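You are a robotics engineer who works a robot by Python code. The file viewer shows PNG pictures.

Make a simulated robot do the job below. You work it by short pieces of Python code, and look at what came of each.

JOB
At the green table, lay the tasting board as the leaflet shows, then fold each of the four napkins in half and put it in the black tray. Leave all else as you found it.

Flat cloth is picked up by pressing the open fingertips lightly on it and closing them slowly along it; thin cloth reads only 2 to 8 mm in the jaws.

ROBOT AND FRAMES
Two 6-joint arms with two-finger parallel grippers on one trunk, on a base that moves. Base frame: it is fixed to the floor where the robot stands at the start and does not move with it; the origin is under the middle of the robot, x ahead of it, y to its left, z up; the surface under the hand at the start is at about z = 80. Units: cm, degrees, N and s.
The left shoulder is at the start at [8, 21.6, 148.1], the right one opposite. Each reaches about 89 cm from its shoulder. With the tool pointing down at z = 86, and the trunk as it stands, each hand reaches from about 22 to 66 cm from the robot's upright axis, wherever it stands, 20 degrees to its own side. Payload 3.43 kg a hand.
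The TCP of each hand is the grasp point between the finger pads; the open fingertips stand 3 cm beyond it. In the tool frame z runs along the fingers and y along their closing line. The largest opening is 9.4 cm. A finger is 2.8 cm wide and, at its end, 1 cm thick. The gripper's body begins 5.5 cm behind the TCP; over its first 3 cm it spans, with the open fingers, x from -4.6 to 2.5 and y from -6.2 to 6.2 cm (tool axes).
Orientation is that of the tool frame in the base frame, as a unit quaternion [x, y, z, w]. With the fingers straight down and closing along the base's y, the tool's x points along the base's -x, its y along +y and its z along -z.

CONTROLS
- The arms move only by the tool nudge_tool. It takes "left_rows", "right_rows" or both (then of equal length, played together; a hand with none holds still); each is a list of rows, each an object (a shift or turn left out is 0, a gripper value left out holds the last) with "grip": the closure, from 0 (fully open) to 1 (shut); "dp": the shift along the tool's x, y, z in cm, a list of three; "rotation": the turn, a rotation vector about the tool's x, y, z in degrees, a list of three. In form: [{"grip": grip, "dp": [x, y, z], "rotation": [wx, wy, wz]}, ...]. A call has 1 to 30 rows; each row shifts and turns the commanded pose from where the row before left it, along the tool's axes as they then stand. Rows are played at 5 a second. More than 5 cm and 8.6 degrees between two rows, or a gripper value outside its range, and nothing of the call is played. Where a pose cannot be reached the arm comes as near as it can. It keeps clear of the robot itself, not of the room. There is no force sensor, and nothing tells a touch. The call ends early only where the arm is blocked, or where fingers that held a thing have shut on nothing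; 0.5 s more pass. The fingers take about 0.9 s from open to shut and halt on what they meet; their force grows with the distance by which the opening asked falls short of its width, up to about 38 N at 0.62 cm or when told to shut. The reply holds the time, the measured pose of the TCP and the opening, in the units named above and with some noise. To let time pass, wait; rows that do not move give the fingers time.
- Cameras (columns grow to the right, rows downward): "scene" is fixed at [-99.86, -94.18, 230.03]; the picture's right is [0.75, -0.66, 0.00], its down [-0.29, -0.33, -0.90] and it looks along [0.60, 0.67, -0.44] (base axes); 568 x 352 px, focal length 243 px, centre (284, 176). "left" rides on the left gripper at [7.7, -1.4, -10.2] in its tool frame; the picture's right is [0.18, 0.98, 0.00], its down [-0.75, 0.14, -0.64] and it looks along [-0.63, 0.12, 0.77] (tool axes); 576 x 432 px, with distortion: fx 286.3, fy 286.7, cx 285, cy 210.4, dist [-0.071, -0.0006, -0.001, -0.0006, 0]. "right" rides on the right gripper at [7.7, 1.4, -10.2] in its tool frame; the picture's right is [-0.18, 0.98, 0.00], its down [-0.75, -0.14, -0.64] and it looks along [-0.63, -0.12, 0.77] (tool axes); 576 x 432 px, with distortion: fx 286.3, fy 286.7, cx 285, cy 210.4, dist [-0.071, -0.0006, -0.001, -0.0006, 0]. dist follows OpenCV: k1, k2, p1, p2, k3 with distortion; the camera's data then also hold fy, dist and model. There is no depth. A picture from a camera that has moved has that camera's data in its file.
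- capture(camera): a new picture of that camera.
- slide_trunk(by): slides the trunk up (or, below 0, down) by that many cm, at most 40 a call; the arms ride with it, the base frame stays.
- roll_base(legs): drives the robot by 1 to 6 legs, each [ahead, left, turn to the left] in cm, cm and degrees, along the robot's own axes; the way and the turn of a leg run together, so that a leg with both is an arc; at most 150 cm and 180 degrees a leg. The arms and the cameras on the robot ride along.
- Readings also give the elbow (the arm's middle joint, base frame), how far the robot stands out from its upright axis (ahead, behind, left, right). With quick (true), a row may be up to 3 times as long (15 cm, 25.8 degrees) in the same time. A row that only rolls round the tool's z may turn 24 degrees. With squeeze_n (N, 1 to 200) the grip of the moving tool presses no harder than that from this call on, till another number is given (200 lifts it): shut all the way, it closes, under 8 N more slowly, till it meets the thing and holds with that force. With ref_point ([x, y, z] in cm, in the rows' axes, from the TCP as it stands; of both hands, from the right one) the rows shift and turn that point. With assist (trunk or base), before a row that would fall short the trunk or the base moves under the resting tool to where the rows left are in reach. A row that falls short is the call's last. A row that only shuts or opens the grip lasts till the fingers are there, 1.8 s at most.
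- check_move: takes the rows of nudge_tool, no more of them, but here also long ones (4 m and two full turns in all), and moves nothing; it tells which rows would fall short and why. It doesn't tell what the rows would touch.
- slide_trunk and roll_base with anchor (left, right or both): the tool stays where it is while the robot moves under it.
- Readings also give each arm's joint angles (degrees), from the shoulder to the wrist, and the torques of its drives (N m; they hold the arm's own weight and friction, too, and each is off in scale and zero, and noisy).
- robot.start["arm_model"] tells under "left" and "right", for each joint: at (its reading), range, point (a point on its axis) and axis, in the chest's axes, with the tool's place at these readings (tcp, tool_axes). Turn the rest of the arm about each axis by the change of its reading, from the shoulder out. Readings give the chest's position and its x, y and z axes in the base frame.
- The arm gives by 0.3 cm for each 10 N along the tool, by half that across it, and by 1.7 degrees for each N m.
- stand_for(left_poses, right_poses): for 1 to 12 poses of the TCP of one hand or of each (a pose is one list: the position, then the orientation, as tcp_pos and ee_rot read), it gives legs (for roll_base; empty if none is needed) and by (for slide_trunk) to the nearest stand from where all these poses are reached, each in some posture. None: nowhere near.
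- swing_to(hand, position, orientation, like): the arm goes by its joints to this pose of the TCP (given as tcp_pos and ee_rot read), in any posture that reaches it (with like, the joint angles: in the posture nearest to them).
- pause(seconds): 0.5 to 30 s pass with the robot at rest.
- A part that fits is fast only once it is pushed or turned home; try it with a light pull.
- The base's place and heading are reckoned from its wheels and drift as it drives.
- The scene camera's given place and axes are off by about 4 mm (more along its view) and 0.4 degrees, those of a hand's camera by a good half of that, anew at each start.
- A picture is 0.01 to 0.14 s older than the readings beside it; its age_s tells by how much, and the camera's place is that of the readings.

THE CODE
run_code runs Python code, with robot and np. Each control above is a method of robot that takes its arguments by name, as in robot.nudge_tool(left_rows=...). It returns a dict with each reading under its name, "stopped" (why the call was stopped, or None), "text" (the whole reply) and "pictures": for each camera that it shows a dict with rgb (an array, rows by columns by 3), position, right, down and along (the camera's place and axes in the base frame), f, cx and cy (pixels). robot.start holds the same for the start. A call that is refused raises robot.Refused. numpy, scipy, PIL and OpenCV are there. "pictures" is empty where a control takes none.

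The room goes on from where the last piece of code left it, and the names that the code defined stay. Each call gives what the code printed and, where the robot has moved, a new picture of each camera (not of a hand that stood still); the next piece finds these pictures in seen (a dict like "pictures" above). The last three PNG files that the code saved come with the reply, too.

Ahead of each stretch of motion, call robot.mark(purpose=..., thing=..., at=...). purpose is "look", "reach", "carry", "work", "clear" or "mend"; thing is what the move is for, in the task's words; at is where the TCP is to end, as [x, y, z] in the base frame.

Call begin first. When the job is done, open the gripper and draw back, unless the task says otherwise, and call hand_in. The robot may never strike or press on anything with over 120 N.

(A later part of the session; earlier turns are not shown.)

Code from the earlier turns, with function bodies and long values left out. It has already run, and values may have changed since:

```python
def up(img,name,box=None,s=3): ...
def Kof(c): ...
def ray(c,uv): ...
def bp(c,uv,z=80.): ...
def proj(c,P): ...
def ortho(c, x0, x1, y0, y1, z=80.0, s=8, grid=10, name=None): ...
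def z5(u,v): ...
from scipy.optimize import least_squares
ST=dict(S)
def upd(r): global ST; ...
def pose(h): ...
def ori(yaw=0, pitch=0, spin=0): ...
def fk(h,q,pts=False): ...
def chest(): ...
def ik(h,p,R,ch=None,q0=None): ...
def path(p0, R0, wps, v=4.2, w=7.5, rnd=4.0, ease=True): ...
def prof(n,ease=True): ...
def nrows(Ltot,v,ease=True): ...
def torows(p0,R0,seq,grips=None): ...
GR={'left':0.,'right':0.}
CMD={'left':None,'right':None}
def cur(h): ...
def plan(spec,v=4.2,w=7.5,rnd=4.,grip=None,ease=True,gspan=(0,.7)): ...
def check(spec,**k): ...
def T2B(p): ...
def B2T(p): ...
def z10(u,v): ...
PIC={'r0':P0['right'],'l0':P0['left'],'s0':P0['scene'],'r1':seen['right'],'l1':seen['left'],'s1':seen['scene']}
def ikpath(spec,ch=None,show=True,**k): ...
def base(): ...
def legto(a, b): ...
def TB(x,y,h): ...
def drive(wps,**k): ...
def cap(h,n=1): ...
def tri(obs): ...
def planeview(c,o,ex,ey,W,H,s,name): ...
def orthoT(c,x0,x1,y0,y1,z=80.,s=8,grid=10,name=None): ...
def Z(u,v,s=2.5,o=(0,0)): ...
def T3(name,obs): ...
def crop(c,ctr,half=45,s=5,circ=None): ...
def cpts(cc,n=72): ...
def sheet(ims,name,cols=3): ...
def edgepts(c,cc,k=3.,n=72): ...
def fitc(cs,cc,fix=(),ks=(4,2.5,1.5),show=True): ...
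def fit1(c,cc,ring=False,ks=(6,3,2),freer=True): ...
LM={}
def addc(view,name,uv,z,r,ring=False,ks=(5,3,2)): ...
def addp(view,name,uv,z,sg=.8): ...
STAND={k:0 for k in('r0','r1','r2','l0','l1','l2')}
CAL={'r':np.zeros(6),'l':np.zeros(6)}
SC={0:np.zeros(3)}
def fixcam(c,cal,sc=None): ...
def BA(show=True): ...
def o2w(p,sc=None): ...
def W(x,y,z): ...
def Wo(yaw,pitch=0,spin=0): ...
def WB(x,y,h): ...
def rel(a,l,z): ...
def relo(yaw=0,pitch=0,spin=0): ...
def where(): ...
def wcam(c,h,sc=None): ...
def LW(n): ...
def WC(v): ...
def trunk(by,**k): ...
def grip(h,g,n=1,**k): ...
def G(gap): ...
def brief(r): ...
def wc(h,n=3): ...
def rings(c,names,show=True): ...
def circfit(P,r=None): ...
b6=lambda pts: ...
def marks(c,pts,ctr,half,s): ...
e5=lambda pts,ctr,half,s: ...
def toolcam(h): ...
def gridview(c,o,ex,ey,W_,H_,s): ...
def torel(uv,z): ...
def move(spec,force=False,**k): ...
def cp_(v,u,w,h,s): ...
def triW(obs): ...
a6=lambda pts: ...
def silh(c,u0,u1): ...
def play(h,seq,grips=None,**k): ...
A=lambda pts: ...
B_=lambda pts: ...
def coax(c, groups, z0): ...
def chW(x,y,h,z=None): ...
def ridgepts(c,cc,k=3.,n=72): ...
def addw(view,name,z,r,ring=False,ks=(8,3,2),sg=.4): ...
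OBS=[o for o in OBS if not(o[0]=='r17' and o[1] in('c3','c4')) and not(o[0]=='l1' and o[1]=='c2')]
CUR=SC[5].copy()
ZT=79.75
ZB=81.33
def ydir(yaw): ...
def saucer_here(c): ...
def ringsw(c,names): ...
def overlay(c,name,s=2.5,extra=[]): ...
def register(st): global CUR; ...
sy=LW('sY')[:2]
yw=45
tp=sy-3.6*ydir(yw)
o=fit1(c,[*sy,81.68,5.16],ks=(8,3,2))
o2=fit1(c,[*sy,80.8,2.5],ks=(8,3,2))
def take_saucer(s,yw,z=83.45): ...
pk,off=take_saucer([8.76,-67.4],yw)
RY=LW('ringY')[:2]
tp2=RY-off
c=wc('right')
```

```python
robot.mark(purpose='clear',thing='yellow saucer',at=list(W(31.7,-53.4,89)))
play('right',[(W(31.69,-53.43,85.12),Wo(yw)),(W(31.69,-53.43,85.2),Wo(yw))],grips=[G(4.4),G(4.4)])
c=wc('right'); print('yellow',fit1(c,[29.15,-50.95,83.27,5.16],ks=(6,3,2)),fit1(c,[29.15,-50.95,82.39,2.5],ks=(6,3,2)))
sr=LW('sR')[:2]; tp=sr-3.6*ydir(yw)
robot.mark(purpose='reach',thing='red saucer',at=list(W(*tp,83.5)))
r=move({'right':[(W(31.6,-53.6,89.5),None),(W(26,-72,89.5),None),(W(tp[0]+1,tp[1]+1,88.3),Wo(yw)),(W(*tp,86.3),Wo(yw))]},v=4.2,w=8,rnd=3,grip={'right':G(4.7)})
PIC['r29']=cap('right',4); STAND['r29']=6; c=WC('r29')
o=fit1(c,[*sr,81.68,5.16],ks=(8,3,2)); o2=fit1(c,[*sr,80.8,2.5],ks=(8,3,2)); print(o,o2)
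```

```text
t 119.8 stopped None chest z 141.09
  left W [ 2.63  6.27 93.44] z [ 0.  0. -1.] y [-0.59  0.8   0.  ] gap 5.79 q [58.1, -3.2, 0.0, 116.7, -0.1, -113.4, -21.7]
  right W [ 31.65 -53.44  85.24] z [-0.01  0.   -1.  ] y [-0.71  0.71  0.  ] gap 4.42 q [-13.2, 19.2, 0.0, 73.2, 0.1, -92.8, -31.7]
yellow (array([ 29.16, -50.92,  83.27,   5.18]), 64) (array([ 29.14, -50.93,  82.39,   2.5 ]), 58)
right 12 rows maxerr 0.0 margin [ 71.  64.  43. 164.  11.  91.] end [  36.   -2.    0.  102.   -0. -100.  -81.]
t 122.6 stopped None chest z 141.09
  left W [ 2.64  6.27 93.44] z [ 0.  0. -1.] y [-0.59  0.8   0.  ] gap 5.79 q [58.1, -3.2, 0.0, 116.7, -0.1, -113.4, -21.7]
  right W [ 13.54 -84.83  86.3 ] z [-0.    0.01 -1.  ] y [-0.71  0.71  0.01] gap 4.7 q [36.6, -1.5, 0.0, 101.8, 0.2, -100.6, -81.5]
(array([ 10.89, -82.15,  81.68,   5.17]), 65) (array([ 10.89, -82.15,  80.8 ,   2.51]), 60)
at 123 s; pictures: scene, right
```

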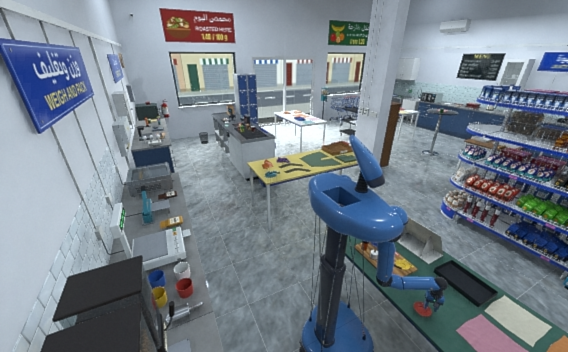

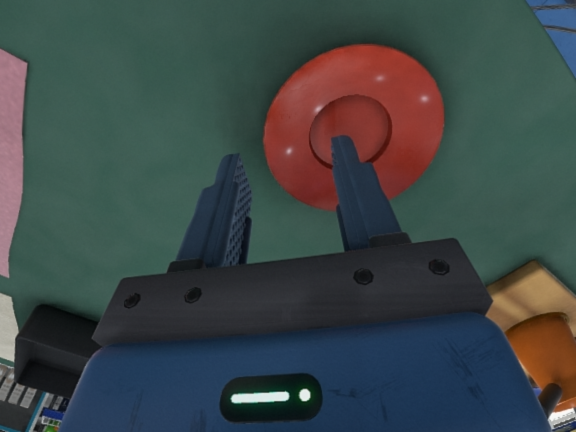

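```python
pk,off=take_saucer([10.89,-82.15],yw)
RR=LW('ringR')[:2]; tp2=RR-off
robot.mark(purpose='carry',thing='red saucer',at=list(W(*tp2,85.1)))
r=move({'right':[(W(pk[0]+.5,pk[1]+.5,88.8),None),(W(30,-66,89),None),(W(tp2[0],tp2[1]-1,89),None),(W(*tp2,86.6),Wo(yw))]},v=3.5,rnd=3)
PIC['r30']=cap('right',4); STAND['r30']=6; c=WC('r30'); saucer_here(c); print(RR)
print('blue',fit1(c,[29.2,-24,83.27,5.16],ks=(6,3,2)),'yellow',fit1(c,[29.15,-50.93,83.27,5.16],ks=(6,3,2)))
overlay(c,'a.png')
sheet([ortho(WC(v),26,42,-50,-26,z=ZB,s=30,grid=2) for v in('r26','r30')],'b.png',2)
```

```text
right 4 rows maxerr 0.0 margin [ 70.  64.  46. 164.  15.  91.] end [ 36.  -2.   0.  97.  -0. -95. -81.]
t 123.7 stopped None chest z 141.1
  left W [ 2.63  6.27 93.44] z [ 0.  0. -1.] y [-0.59  0.8   0.  ] gap 5.79 q [58.1, -3.2, 0.0, 116.7, -0.1, -113.4, -21.7]
  right W [ 13.45 -84.67  83.5 ] z [-0.   -0.01 -1.  ] y [-0.71  0.71 -0.  ] gap 4.42 q [36.2, -2.1, 0.0, 97.4, -0.3, -95.2, -81.1]
[-0.11, 7.07, -0.32, 6.96, 0.09, -0.03, -0.12]
grip right None gap 3.01 [ 13.49 -84.66  83.5 ]
(array([ 10.95, -82.12,  81.68,   5.17]), 64) (array([ 10.93, -82.12,  80.8 ,   2.49]), 56)
right 19 rows maxerr 0.0 margin [ 71.  64.  42. 164.  10.  91.] end [-28.  28.   0.  62.   0. -90. -17.]
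t 129.6 stopped None chest z 141.09
  left W [ 2.65  6.26 93.44] z [ 0.  0. -1.] y [-0.59  0.8   0.  ] gap 5.79 q [58.1, -3.2, 0.0, 116.7, -0.1, -113.4, -21.7]
  right W [ 31.76 -40.1   86.71] z [ 0. -0. -1.] y [-0.71  0.71 -0.  ] gap 3.01 q [-27.7, 27.9, 0.0, 62.4, -0.1, -90.1, -17.1]
rim (array([ 29.28, -37.51,  84.84,   5.17]), 63) well (array([ 29.25, -37.53,  83.96,   2.5 ]), 55) tcp [ 31.76 -40.1   86.71]
[ 29.14 -37.48]
blue (array([ 29.28, -23.85,  83.27,   5.18]), 45) yellow (array([ 29.18, -50.9 ,  83.27,   5.19]), 32)
at 130 s; pictures: scene, right, a.png, b.png
```

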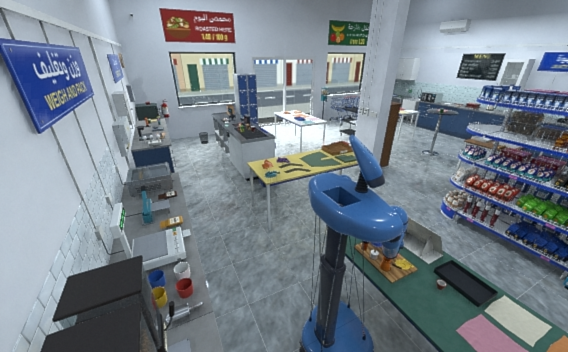

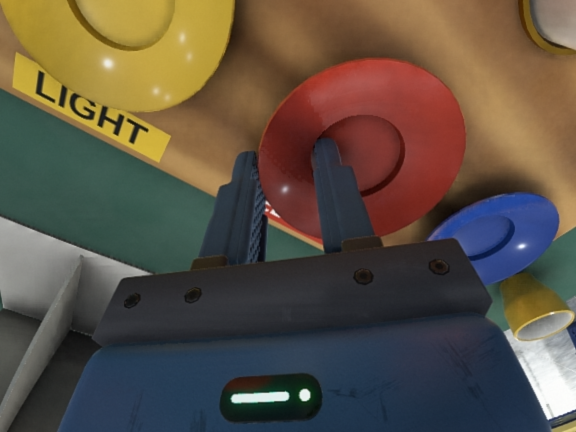

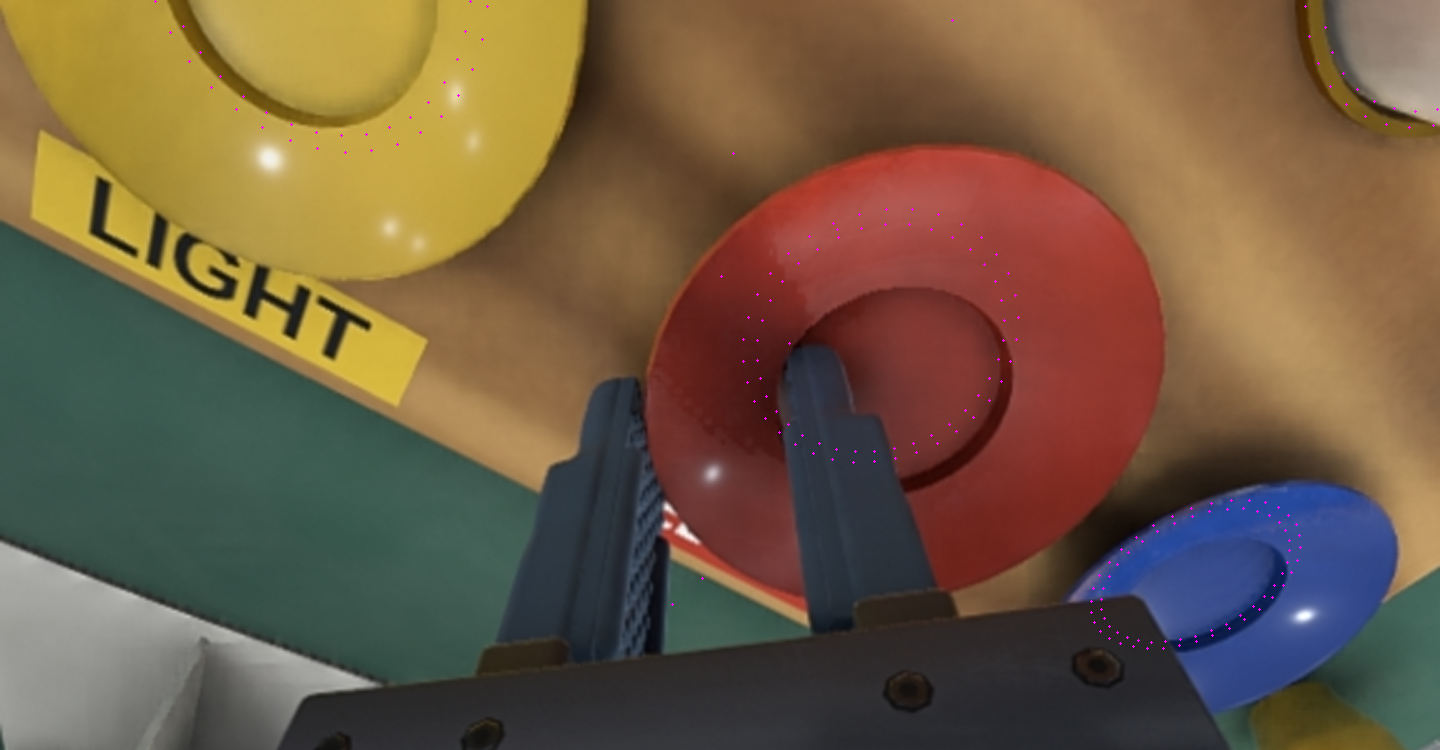

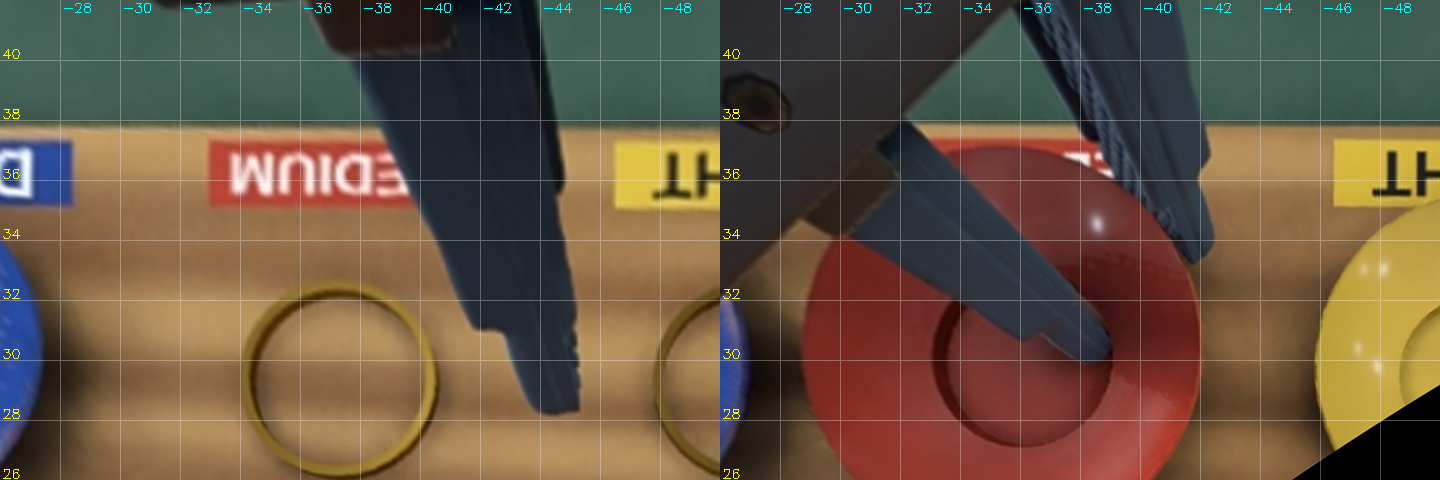

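```python
r=move({'right':[(W(31.70,-40.01,85.04),Wo(yw))]},v=.7,keep=True); print(ST['right_joint torques'])
c=wc('right'); saucer_here(c);
```

```text
right 4 rows maxerr 0.0 margin [ 79.  94.  56. 164.  25. 155.] end [-28.  28.   0.  58.   0. -87. -17.]
t 130.7 stopped None chest z 141.1
  left W [ 2.64  6.27 93.44] z [ 0.  0. -1.] y [-0.59  0.8   0.  ] gap 5.79 q [58.1, -3.2, 0.0, 116.6, -0.1, -113.3, -21.7]
  right W [ 31.74 -40.    85.13] z [ 0.  0. -1.] y [-0.71  0.71 -0.  ] gap 3.01 q [-27.8, 28.4, 0.0, 58.7, 0.0, -86.9, -17.1]
[-0.46, 15.49, -0.31, 6.48, 0.11, -0.11, -0.06]
rim (array([ 29.25, -37.39,  83.27,   5.18]), 65) well (array([ 29.22, -37.41,  82.39,   2.5 ]), 54) tcp [ 31.74 -40.    85.13]
at 131 s; pictures: scene, right
```

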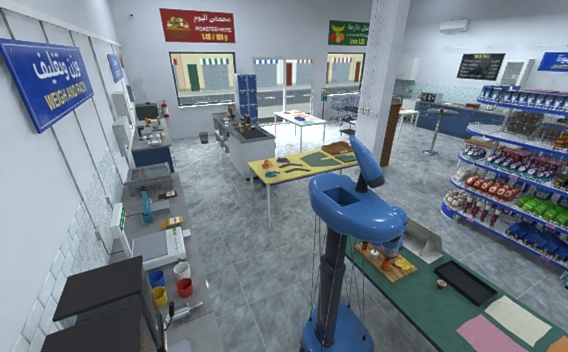

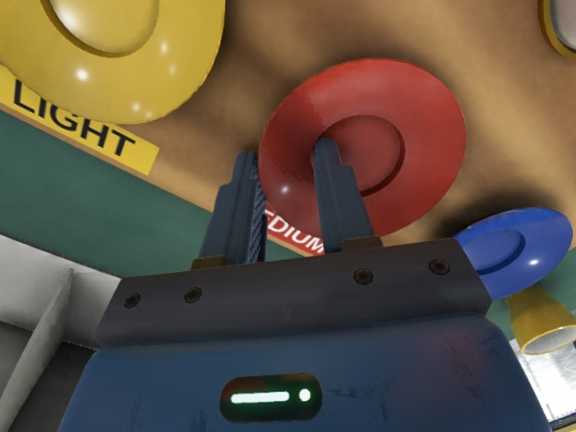

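```python
robot.mark(purpose='clear',thing='red saucer',at=list(W(31.7,-40,89)))
play('right',[(W(31.70,-40.01,85.14),Wo(yw)),(W(31.70,-40.01,85.22),Wo(yw))],grips=[G(4.4),G(4.4)])
c=wc('right'); print('red',fit1(c,[29.2,-37.4,83.27,5.16],ks=(6,3,2)),fit1(c,[29.2,-37.4,82.39,2.5],ks=(6,3,2)))
cr=np.array([38.25,-76.25]); robot.mark(purpose='carry',thing='blue cup (right hand reaches for the red cup)',at=list(W(29.2,-23.95,87)))
r=move({'right':[(W(31.7,-40.2,90.5),None),(W(36,-68,91.5),Wo(15)),(W(*cr,91),Wo(10)),(W(*cr,89),Wo(10))],'left':[(W(26,-7,93.4),Wo(5)),(W(29.2,-22.5,92.5),Wo(-8)),(W(29.2,-23.95,89.3),Wo(-10))]},v=4,w=8,rnd=3,grip={'right':G(8.2)},gspan=(.25,.8))
c=wc('right'); print('red cup',fit1(c,[*cr,84.95,2.62],ks=(8,3,2)))
cl=wc('left'); p=o2w(pose('left')[0]); print('blue saucer',fit1(cl,[29.2,-23.95,83.27,5.16],ks=(8,3,2)),'cup',fit1(cl,[p[0],p[1],p[2]+.1,2.62],ks=(8,3,2)),p)
```

```text
t 131.3 stopped None chest z 141.09
  left W [ 2.64  6.27 93.43] z [-0.  0. -1.] y [-0.59  0.8   0.  ] gap 5.79 q [58.1, -3.2, 0.0, 116.7, -0.1, -113.4, -21.7]
  right W [ 31.76 -39.97  85.19] z [ 0.  0. -1.] y [-0.71  0.71 -0.  ] gap 4.42 q [-27.8, 28.4, 0.0, 58.7, 0.0, -87.0, -17.1]
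red (array([ 29.24, -37.4 ,  83.27,   5.17]), 67) (array([ 29.21, -37.43,  82.39,   2.5 ]), 60)
right 14 rows maxerr 0.0 margin [ 79.  88.  59. 164.  14. 149.] end [ 13.  31.   0.  61.   0. -92. -23.]
left 14 rows maxerr 0.0 margin [ 51.  63.  31. 164.   2. 151.] end [  -4.   13.    0.   89.   -0. -102.   -6.]
t 134.6 stopped None chest z 141.1
  left W [ 29.25 -23.9   89.23] z [ 0. -0. -1.] y [ 0.17  0.99 -0.  ] gap 5.79 q [-3.6, 13.1, 0.0, 89.2, 0.1, -102.1, -6.2]
  right W [ 38.21 -76.22  88.93] z [-0.    0.01 -1.  ] y [-0.17  0.99  0.01] gap 8.22 q [13.0, 31.3, 0.0, 60.7, 0.3, -92.1, -22.6]
red cup (array([ 38.  , -76.27,  84.95,   2.61]), 72)
blue saucer (array([ 29.16, -23.94,  83.27,   5.14]), 48) cup (array([ 29.07, -23.87,  89.33,   2.61]), 64) [ 29.25 -23.9   89.23]
at 135 s; pictures: scene, right, left
```

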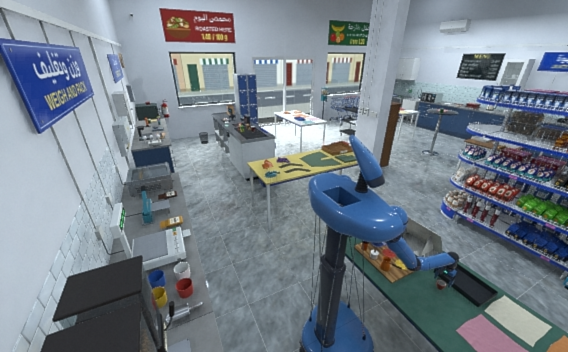

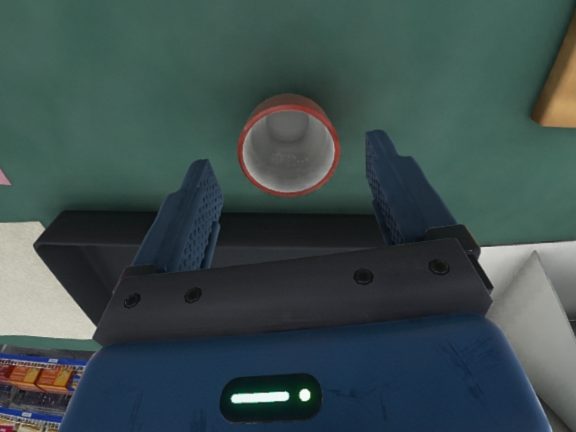

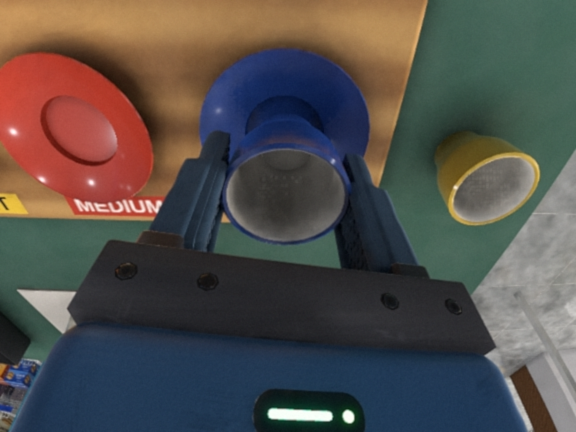

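```python
r=move({'right':[(W(38.05,-76.27,84.8),Wo(10))],'left':[(W(29.32,-23.95,86.9),Wo(-10))]},v=1.4,keep=True); print(ST['left_joint torques'])
cl=wc('left'); p=o2w(pose('left')[0]); print('yellow cup',fit1(cl,[31.2,-10.6,84.95,2.62],ks=(8,3,2)),'cup',fit1(cl,[p[0],p[1],p[2]+.1,2.62],ks=(8,3,2)),p)
```

```text
right 4 rows maxerr 0.0 margin [ 94.  92.  49. 164.  24. 149.] end [ 13.  32.   0.  51.   0. -84. -23.]
left 4 rows maxerr 0.0 margin [103.  79.  59. 164.  14. 166.] end [ -4.  13.   0.  85.  -0. -98.  -6.]
t 135.9 stopped None chest z 141.09
  left W [ 29.28 -23.92  86.99] z [ 0. -0. -1.] y [ 0.18  0.98 -0.  ] gap 5.79 q [-3.6, 12.9, 0.0, 85.4, 0.1, -98.2, -6.7]
  right W [ 38.03 -76.3   84.8 ] z [ 0.   -0.01 -1.  ] y [-0.17  0.99 -0.01] gap 8.22 q [12.9, 32.0, 0.0, 52.0, -0.3, -83.7, -22.5]
[0.25, 11.98, 0.1, 6.69, 0.08, -0.16, 0.07]
yellow cup (array([ 31.34, -10.19,  84.95,   2.75]), 60) cup (array([ 29.11, -23.89,  87.09,   2.62]), 65) [ 29.28 -23.92  86.99]
at 136 s; pictures: scene, right, left
```

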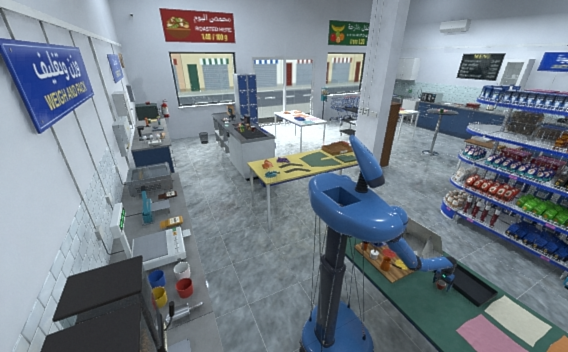

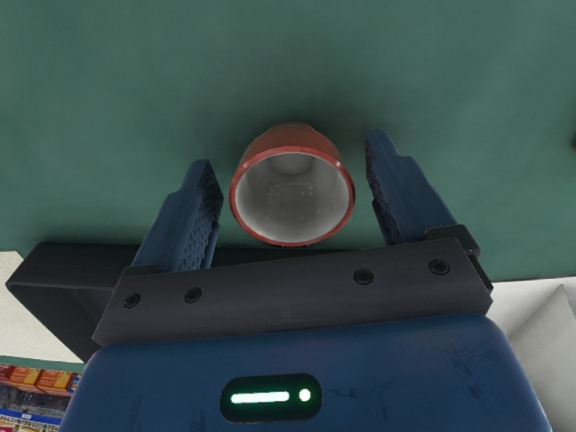

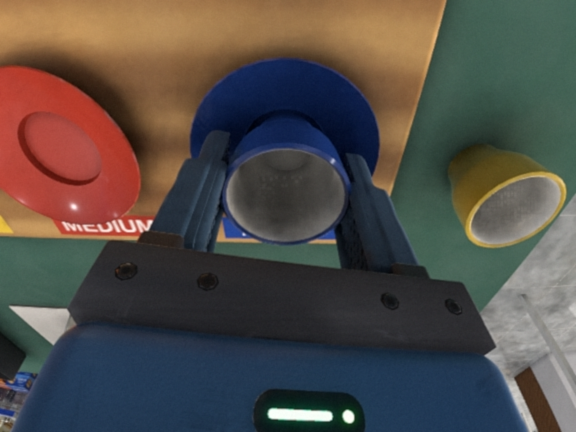

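```python
robot.mark(purpose='clear',thing='blue cup (right hand grips the red cup)',at=list(W(29.3,-23.9,92)))
r=upd(robot.nudge_tool(left_rows=[{'grip':G(8.0)}],right_rows=[{'grip':1}],squeeze_n=10)); GR['left']=G(8.0); GR['right']=1; brief(r)
cl=wc('left'); print('blue cup',fit1(cl,[29.15,-23.9,87.1,2.62],ks=(8,3,2)))
pkr=o2w(pose('right')[0]); assert 5.5<ST['right_finger_gap']<6.1
cy=np.array([31.3,-10.5]); robot.mark(purpose='carry',thing='red cup (left hand reaches for the yellow cup)',at=list(W(29.25,-37.4,87)))
r=move({'right':[(W(38,-76,91),None),(W(30,-40,91),Wo(10)),(W(29.28,-37.4,89),Wo(10))],'left':[(W(29.3,-23.9,92.5),None),(W(*cy,92),Wo(0)),(W(*cy,88.5),Wo(0))]},v=4,w=8,rnd=3,grip={'left':G(8.2)})
c=wc('right'); p=o2w(pose('right')[0]); print('red saucer',fit1(c,[29.2,-37.4,83.27,5.16],ks=(8,3,2)),'cup',fit1(c,[p[0],p[1],p[2]+.15,2.62],ks=(8,3,2)),p)
cl=wc('left'); print('yellow cup',fit1(cl,[*cy,84.95,2.62],ks=(8,3,2)))
```

```text
t 138.2 stopped None chest z 141.09
  left W [ 29.32 -23.91  86.95] z [-0.01  0.   -1.  ] y [0.18 0.98 0.  ] gap 8.0 q [-3.7, 13.3, 0.0, 84.8, -0.1, -98.4, -6.6]
  right W [ 38.01 -76.27  84.8 ] z [ 0.   -0.01 -1.  ] y [-0.18  0.98 -0.01] gap 5.79 q [12.9, 32.0, 0.0, 51.9, -0.3, -83.7, -22.9]
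blue cup (array([ 28.95, -23.9 ,  87.1 ,   2.62]), 71)
right 14 rows maxerr 0.0 margin [ 75.  87.  53. 164.  13. 149.] end [-32.  26.   0.  69.   0. -95.  22.]
left 14 rows maxerr 0.0 margin [ 94.  79.  54. 164.   8. 159.] end [ 13.  18.   0.  80.  -0. -99. -13.]
t 141.3 stopped None chest z 141.09
  left W [ 31.27 -10.5   88.57] z [-0.  0. -1.] y [0.01 1.   0.  ] gap 8.29 q [13.0, 18.4, 0.0, 80.4, -0.2, -98.9, -13.6]
  right W [ 29.22 -37.4   88.78] z [ 0.   -0.01 -1.  ] y [-0.18  0.98 -0.01] gap 5.79 q [-31.9, 26.1, 0.0, 69.0, -0.5, -95.2, 21.8]
red saucer (array([ 29.23, -37.45,  83.27,   5.16]), 44) cup (array([ 29.2 , -37.52,  88.93,   2.62]), 71) [ 29.22 -37.4   88.78]
yellow cup (array([ 31.77, -10.47,  84.95,   2.74]), 56)
at 141 s; pictures: scene, right, left
```

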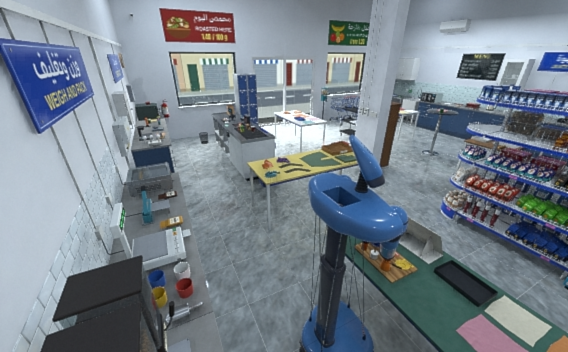

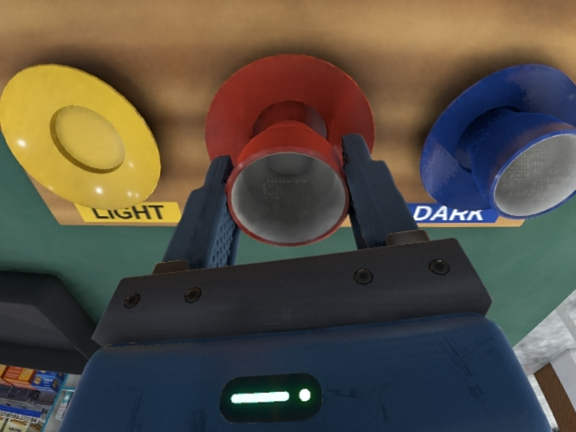

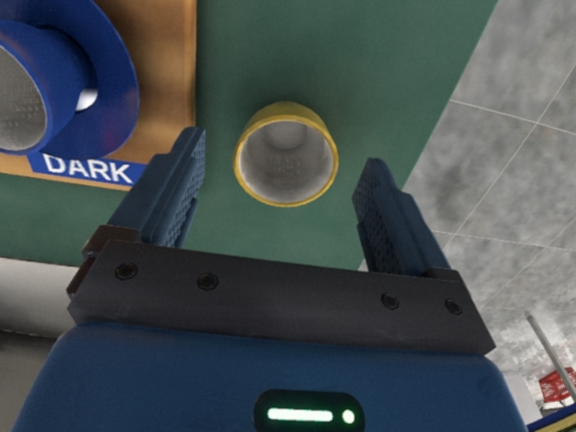

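```python
r=move({'right':[(W(29.25,-37.35,86.7),Wo(10))],'left':[(W(31.6,-10.47,84.8),Wo(0))]},v=1.3,keep=True); print(ST['right_joint torques'])
c=wc('right'); p=o2w(pose('right')[0]); print('cup',fit1(c,[p[0],p[1],p[2]+.15,2.62],ks=(8,3,2)),p)
```

```text
right 4 rows maxerr 0.0 margin [ 75.  92.  63. 164.  21. 150.] end [-32.  26.   0.  65.   0. -91.  22.]
left 4 rows maxerr 0.0 margin [ 94.  84.  68. 164.  17. 159.] end [ 13.  19.   0.  73.  -0. -92. -13.]
t 142.7 stopped None chest z 141.1
  left W [ 31.53 -10.46  84.83] z [ 0. -0. -1.] y [-0.  1. -0.] gap 8.29 q [13.1, 18.9, 0.0, 72.9, 0.1, -91.7, -13.1]
  right W [ 29.26 -37.35  86.9 ] z [-0.  0. -1.] y [-0.18  0.98  0.  ] gap 5.79 q [-31.6, 26.3, 0.0, 65.2, 0.2, -91.4, 21.6]
[-0.31, 14.46, -0.32, 6.12, 0.11, 0.1, -0.1]
cup (array([ 29.27, -37.46,  87.05,   2.6 ]), 72) [ 29.26 -37.35  86.9 ]
at 143 s; pictures: scene, right, left
```

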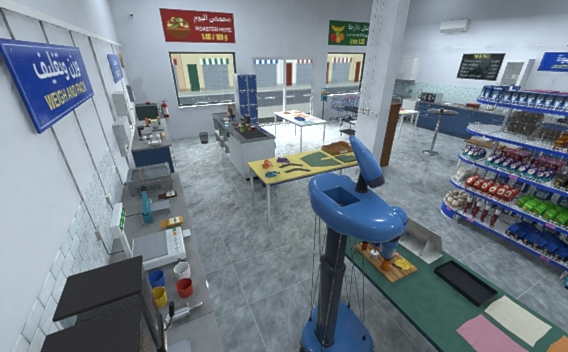

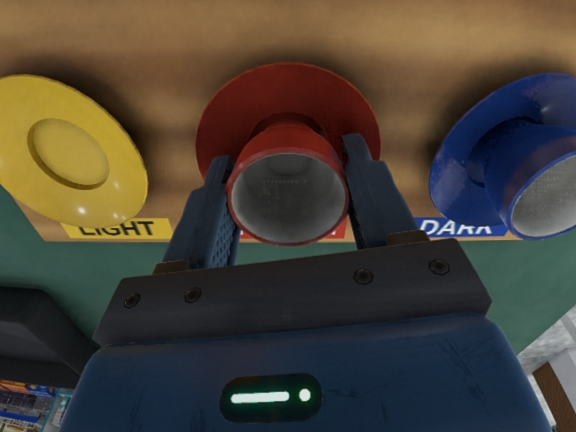

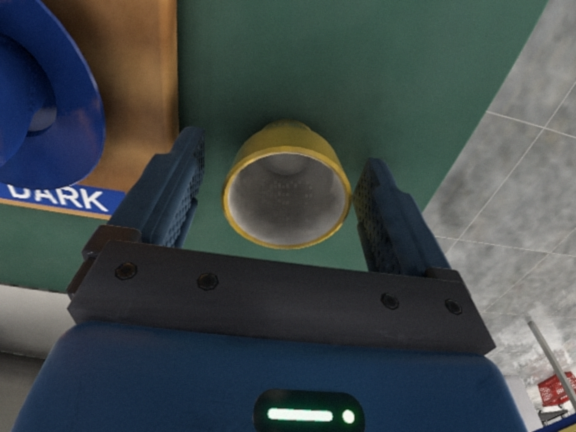

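```python
robot.mark(purpose='clear',thing='red cup (left hand grips the yellow cup)',at=list(W(29.3,-37.4,92)))
r=upd(robot.nudge_tool(right_rows=[{'grip':G(8.0),'dp':[0,0,-.1]}],left_rows=[{'grip':1}],squeeze_n=10)); GR['right']=G(8.0); GR['left']=1; brief(r); CMD['right']=CMD['left']=None
c=wc('right'); print('red cup',fit1(c,[29.25,-37.4,87.05,2.62],ks=(8,3,2)))
assert 5.5<ST['left_finger_gap']<6.1
robot.mark(purpose='carry',thing='yellow cup',at=list(W(29.2,-50.95,86.9)))
r=move({'right':[(W(29.3,-37.4,93),None),(W(30,-62,96),Wo(5,5)),(W(24,-80,100),Wo(0,14))],'left':[(W(31.6,-10.5,93.6),None),(W(32,-46,93.8),Wo(-12)),(W(29.3,-50.95,92.5),Wo(-15)),(W(29.3,-50.95,89),Wo(-15))]},v=4,w=8,rnd=3)
cl=wc('left'); p=o2w(pose('left')[0]); print('yellow saucer',fit1(cl,[29.15,-50.95,83.27,5.16],ks=(8,3,2)),'cup',fit1(cl,[p[0],p[1],p[2]+.1,2.62],ks=(8,3,2)),p)
```

```text
t 144.8 stopped None chest z 141.09
  left W [ 31.62 -10.46  84.82] z [ 0. -0. -1.] y [-0.  1. -0.] gap 5.76 q [13.1, 19.1, 0.0, 72.7, 0.1, -91.7, -13.1]
  right W [ 29.28 -37.33  86.86] z [-0.  0. -1.] y [-0.18  0.98  0.  ] gap 7.97 q [-31.6, 26.3, 0.0, 65.2, 0.2, -91.4, 21.6]
red cup (array([ 29.24, -37.4 ,  87.05,   2.61]), 72)
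right 16 rows maxerr 0.0 margin [ 75.  73.  31. 158.   5. 150.] end [  25.    7.    0.  116.    6. -110.  -22.]
left 16 rows maxerr 0.0 margin [ 73.  84.  57. 164.   7. 153.] end [-34.  29.   0.  64.   0. -93.  19.]
t 148.6 stopped None chest z 141.09
  left W [ 29.36 -51.    89.03] z [ 0. -0. -1.] y [0.25 0.97 0.  ] gap 5.76 q [-34.4, 29.2, 0.0, 64.4, -0.1, -93.4, 19.5]
  right W [ 23.81 -80.06  99.9 ] z [ 0.24  0.   -0.97] y [-0.  1.  0.] gap 7.97 q [25.6, 7.0, 0.0, 116.1, 6.6, -110.3, -22.5]
yellow saucer (array([ 29.02, -50.93,  83.27,   5.21]), 47) cup (array([ 29.5 , -51.13,  89.13,   2.74]), 52) [ 29.36 -51.    89.03]
at 149 s; pictures: scene, right, left
```

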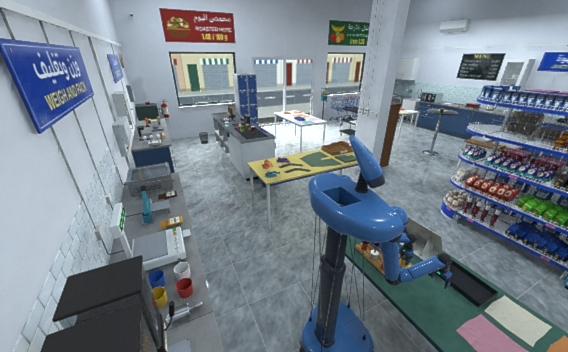

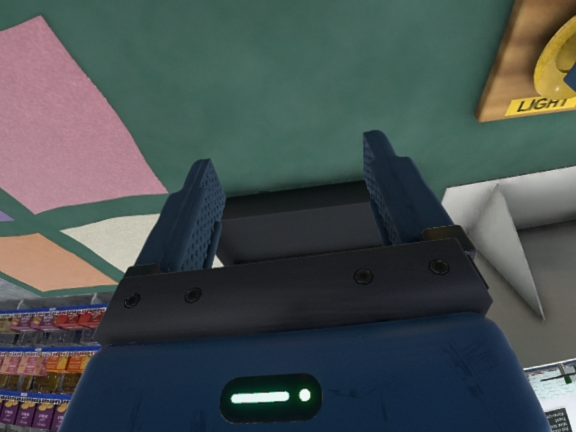

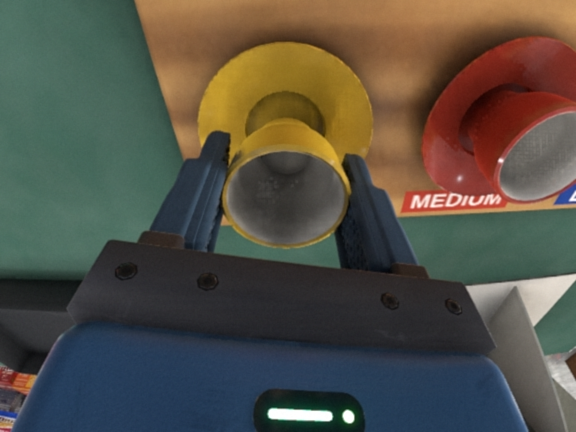

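```python
r=move({'left':[(W(29.08,-50.9,86.85),Wo(-15))]},v=1.0,keep=True); print(ST['left_joint torques'])
assert o2w(pose('left')[0])[2]<87.1
robot.mark(purpose='clear',thing='yellow cup',at=list(W(20,-30,102)))
grip('left',G(8.0)); CMD['left']=None
cl=wc('left'); print('yellow cup',fit1(cl,[29.1,-50.95,87.05,2.62],ks=(8,3,2)))
r=move({'left':[(W(29.1,-50.9,94),Wo(-15)),(W(26,-42,100),Wo(-10,12)),(W(19,-28,101),Wo(0,14))]},v=4,w=8,rnd=3)
PIC['l31']=cap('left',4); STAND['l31']=6; up(PIC['l31']['rgb'],'a.png',(0,0,576,290),2.5)
```

```text
left 4 rows maxerr 0.0 margin [ 73.  95.  58. 164.  22. 152.] end [-34.  29.   0.  60.   0. -90.  19.]
t 149.7 stopped None chest z 141.1
  left W [ 29.15 -50.88  86.92] z [-0.  0. -1.] y [0.26 0.96 0.  ] gap 5.76 q [-34.4, 29.5, 0.0, 60.1, -0.1, -89.9, 19.0]
  right W [ 23.86 -80.07  99.97] z [ 0.24  0.   -0.97] y [-0.  1.  0.] gap 7.97 q [25.5, 7.1, 0.0, 116.1, 6.5, -110.4, -22.5]
[0.23, 14.58, 0.3, 5.38, 0.09, 0.13, 0.01]
grip left None gap 7.97 [ 29.06 -50.84  86.77]
yellow cup (array([ 29.2 , -50.8 ,  87.05,   2.72]), 49)
left 11 rows maxerr 0.0 margin [ 73.  63.  17. 160.   2. 153.] end [ -14.   -3.    0.  130.   -4. -113.   12.]
t 153.4 stopped None chest z 141.09
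  left W [ 18.96 -28.05 101.02] z [ 0.24 -0.   -0.97] y [ 0.  1. -0.] gap 7.97 q [-13.5, -3.4, 0.0, 130.5, -3.3, -113.3, 11.8]
  right W [ 23.86 -80.07  99.96] z [ 0.24  0.   -0.97] y [-0.  1.  0.] gap 7.97 q [25.5, 7.1, 0.0, 116.1, 6.5, -110.4, -22.5]
at 153 s; pictures: scene, left, a.png
```

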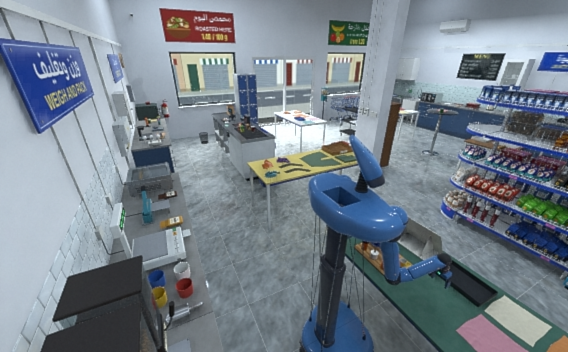

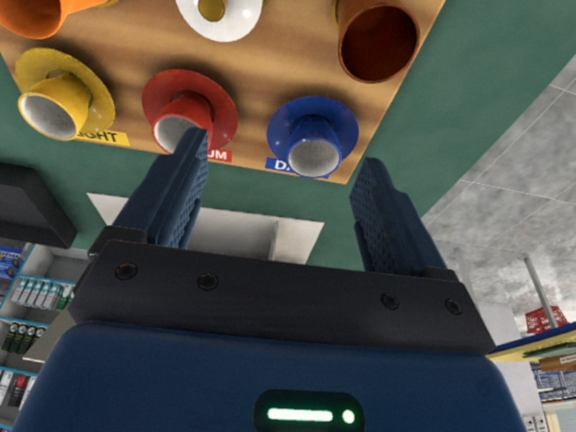

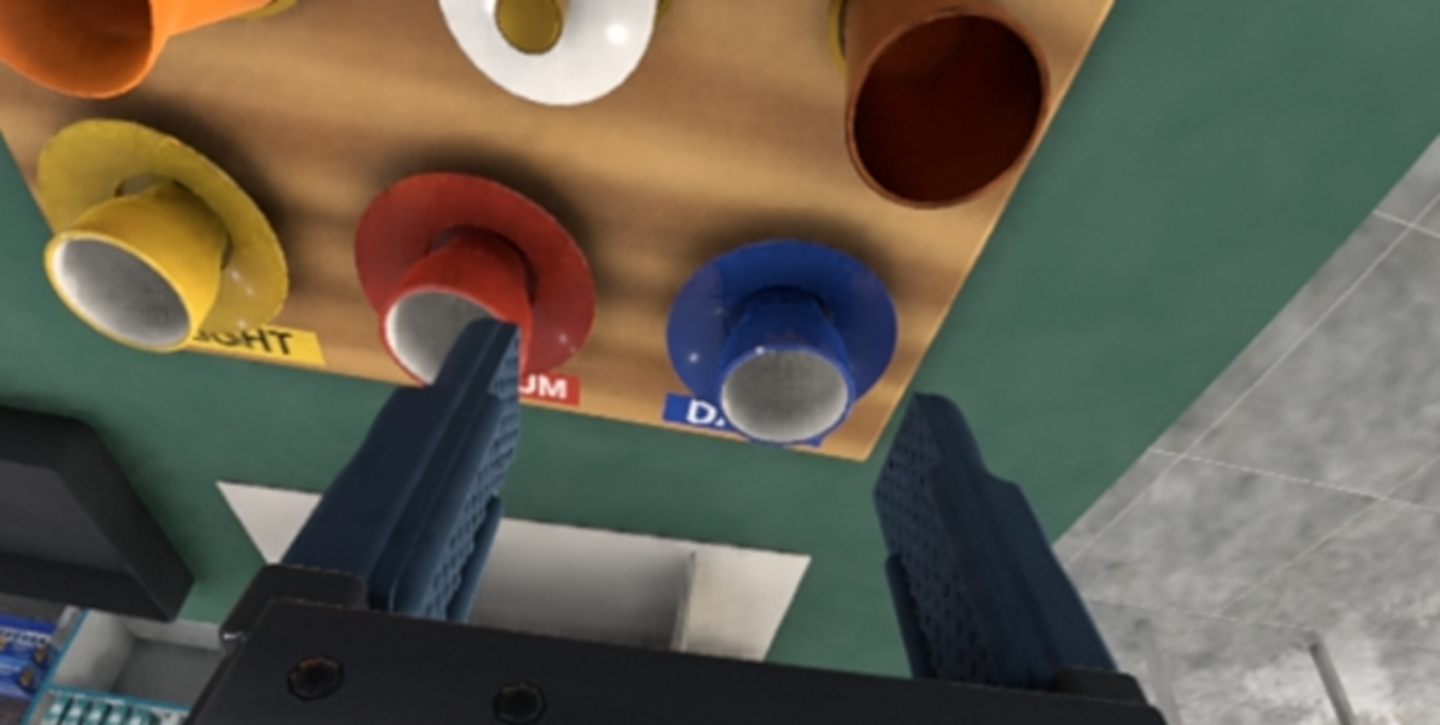

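```python
PIC['r31']=cap('right',4); STAND['r31']=6
sheet([ortho(WC(v),0,90,-170,-50,z=ZT+.2,s=6,grid=10) for v in('r31','r10','l5','l4')],'a.png',2)
ims=[crop(WC(v),proj(WC(v),[62,-80,82])[0],h,s) for v,h,s in[('r2',90,4),('l5',90,4),('r3',60,6),('l4',60,6)]]
sheet(ims,'b.png',2)
print([np.round(proj(WC(v),[62,-80,82])[0]) for v in('r2','l5','r3','l4')])
```

```text
[array([138., 194.]), array([462., 150.]), array([272., 239.]), array([294., 206.])]
at 153 s; pictures: a.png, b.png
```

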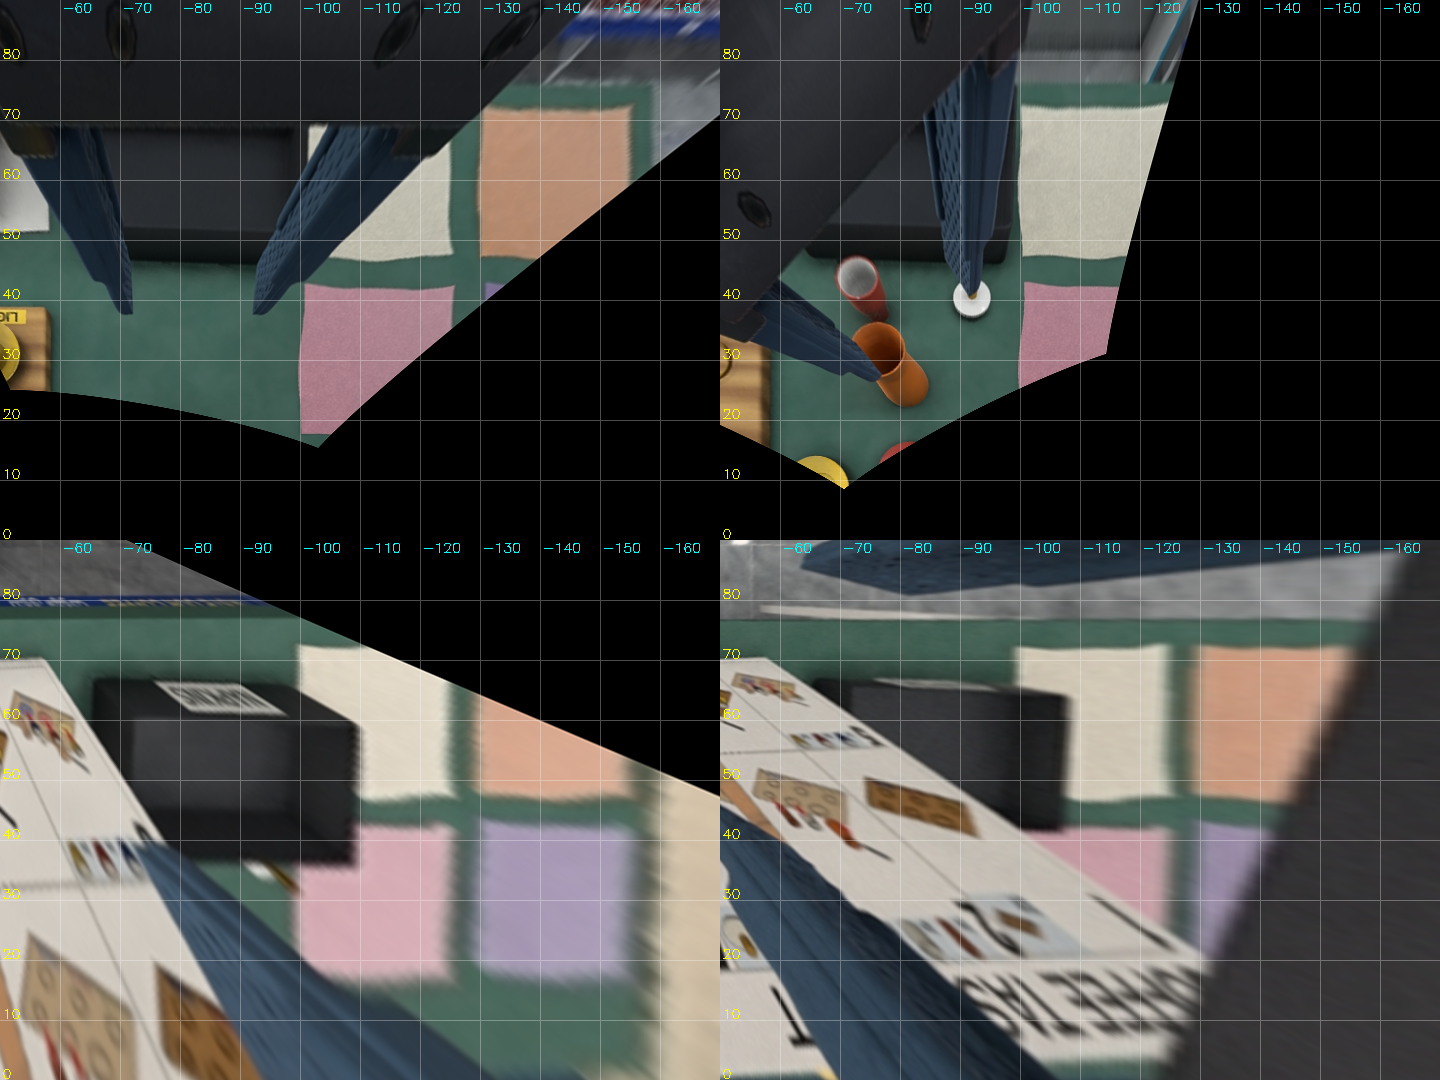

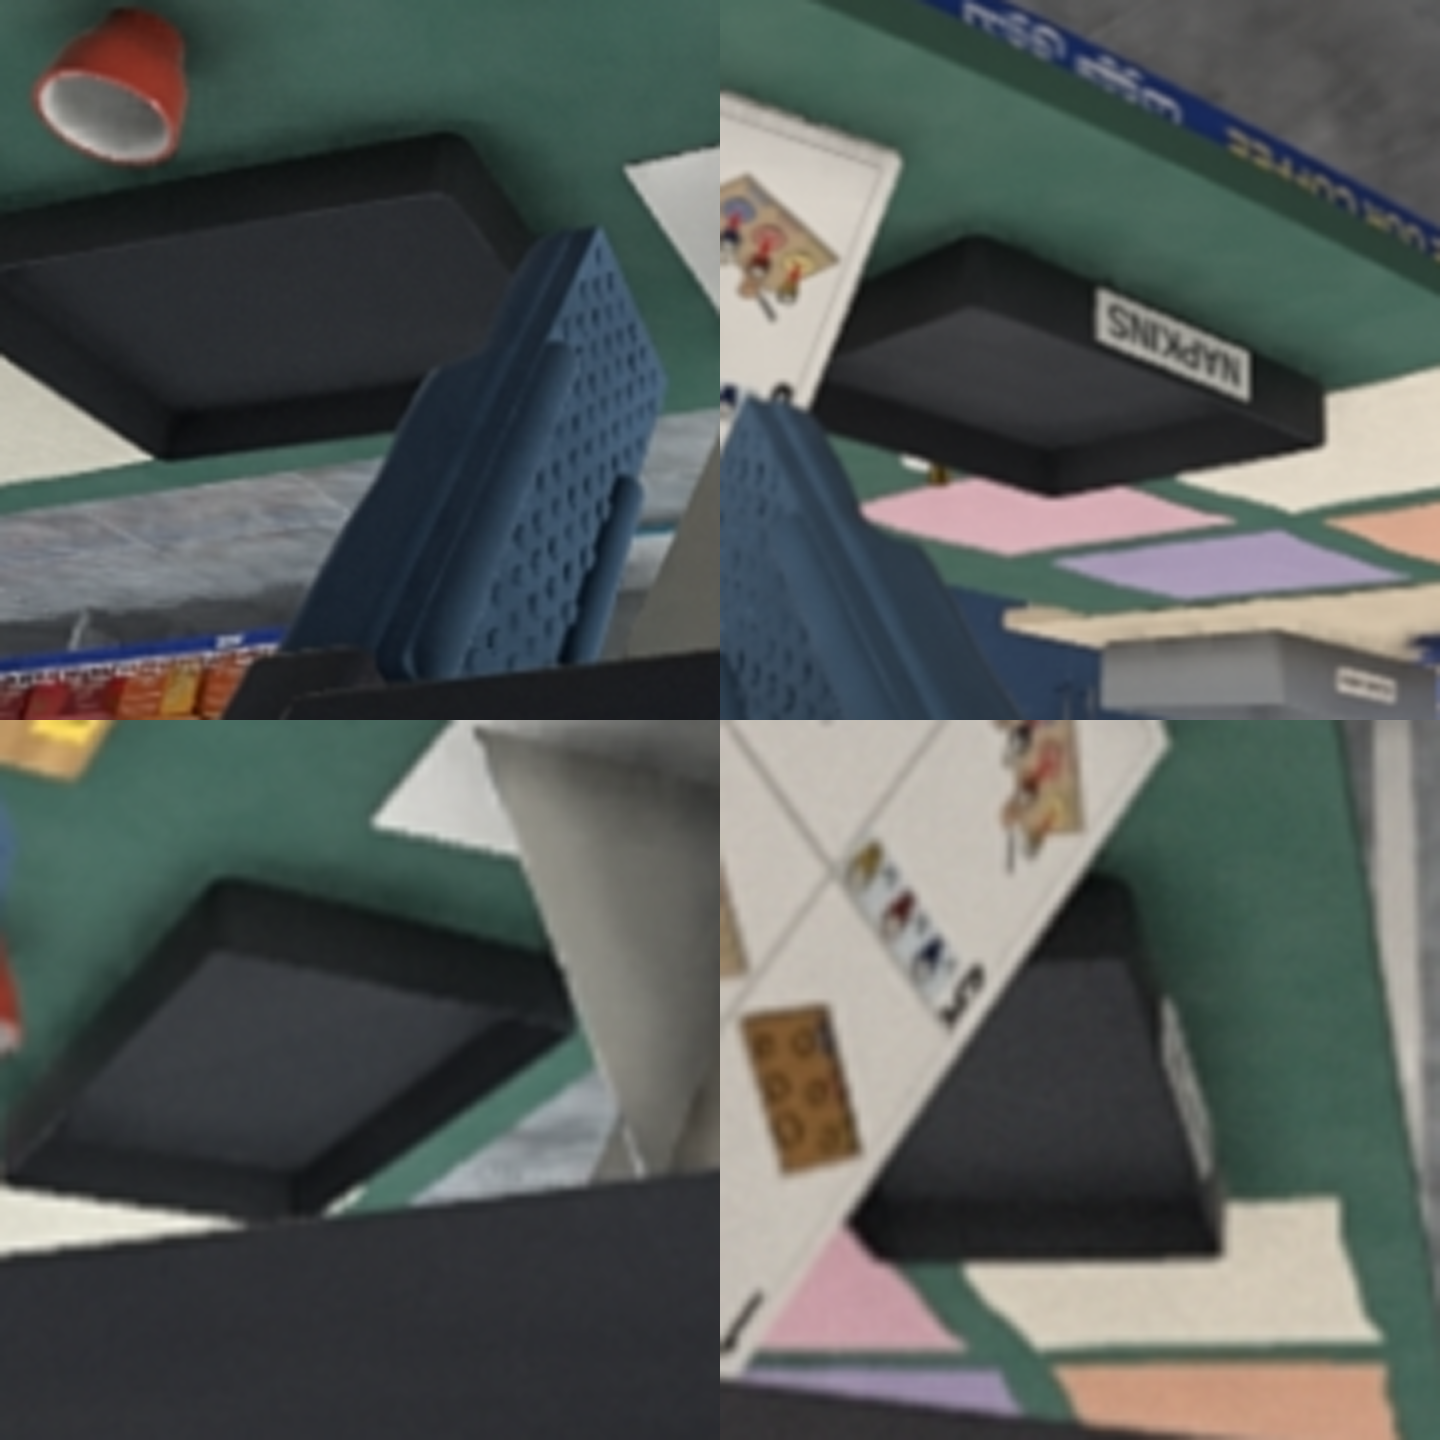

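```python
robot.mark(purpose='reach',thing='cream napkin',at=list(W(59.5,-103,82.8)))
r=drive([WB(-34,-22,0),WB(-30,50,0),WB(90,52,0),WB(126,16,-90),WB(124,-55,-100),WB(114,-97,-180)]); where()
```

```text
legs [[-11.7  20.8  -0.1]
 [  4.   72.    0. ]
 [120.    2.    0. ]
 [ 56.5  -0.  -90. ]
 [ 71.    4.2 -10. ]
 [ 37.6  28.  -80. ]]
t 183.8 stopped None chest z 141.09
  left W [  76.68 -112.83  101.  ] z [-0.24 -0.01 -0.97] y [ 0.05 -1.   -0.  ] gap 7.97 q [-13.6, -3.4, 0.0, 130.4, -3.4, -113.2, 11.8]
  right W [ 69.06 -61.16  99.99] z [-0.24 -0.02 -0.97] y [ 0.05 -1.    0.  ] gap 7.97 q [25.5, 7.1, 0.0, 116.1, 6.5, -110.4, -22.5]
aim [ 137.2 -119.1 -193.5] got [ 140.52 -118.79  169.58] T [122.37 -95.17] 184.87779786850555
base W [117.14 -95.95] 183.1 L [  76.68 -112.83  101.  ] R [ 69.06 -61.16  99.99]
at 184 s; pictures: scene, right, left
```

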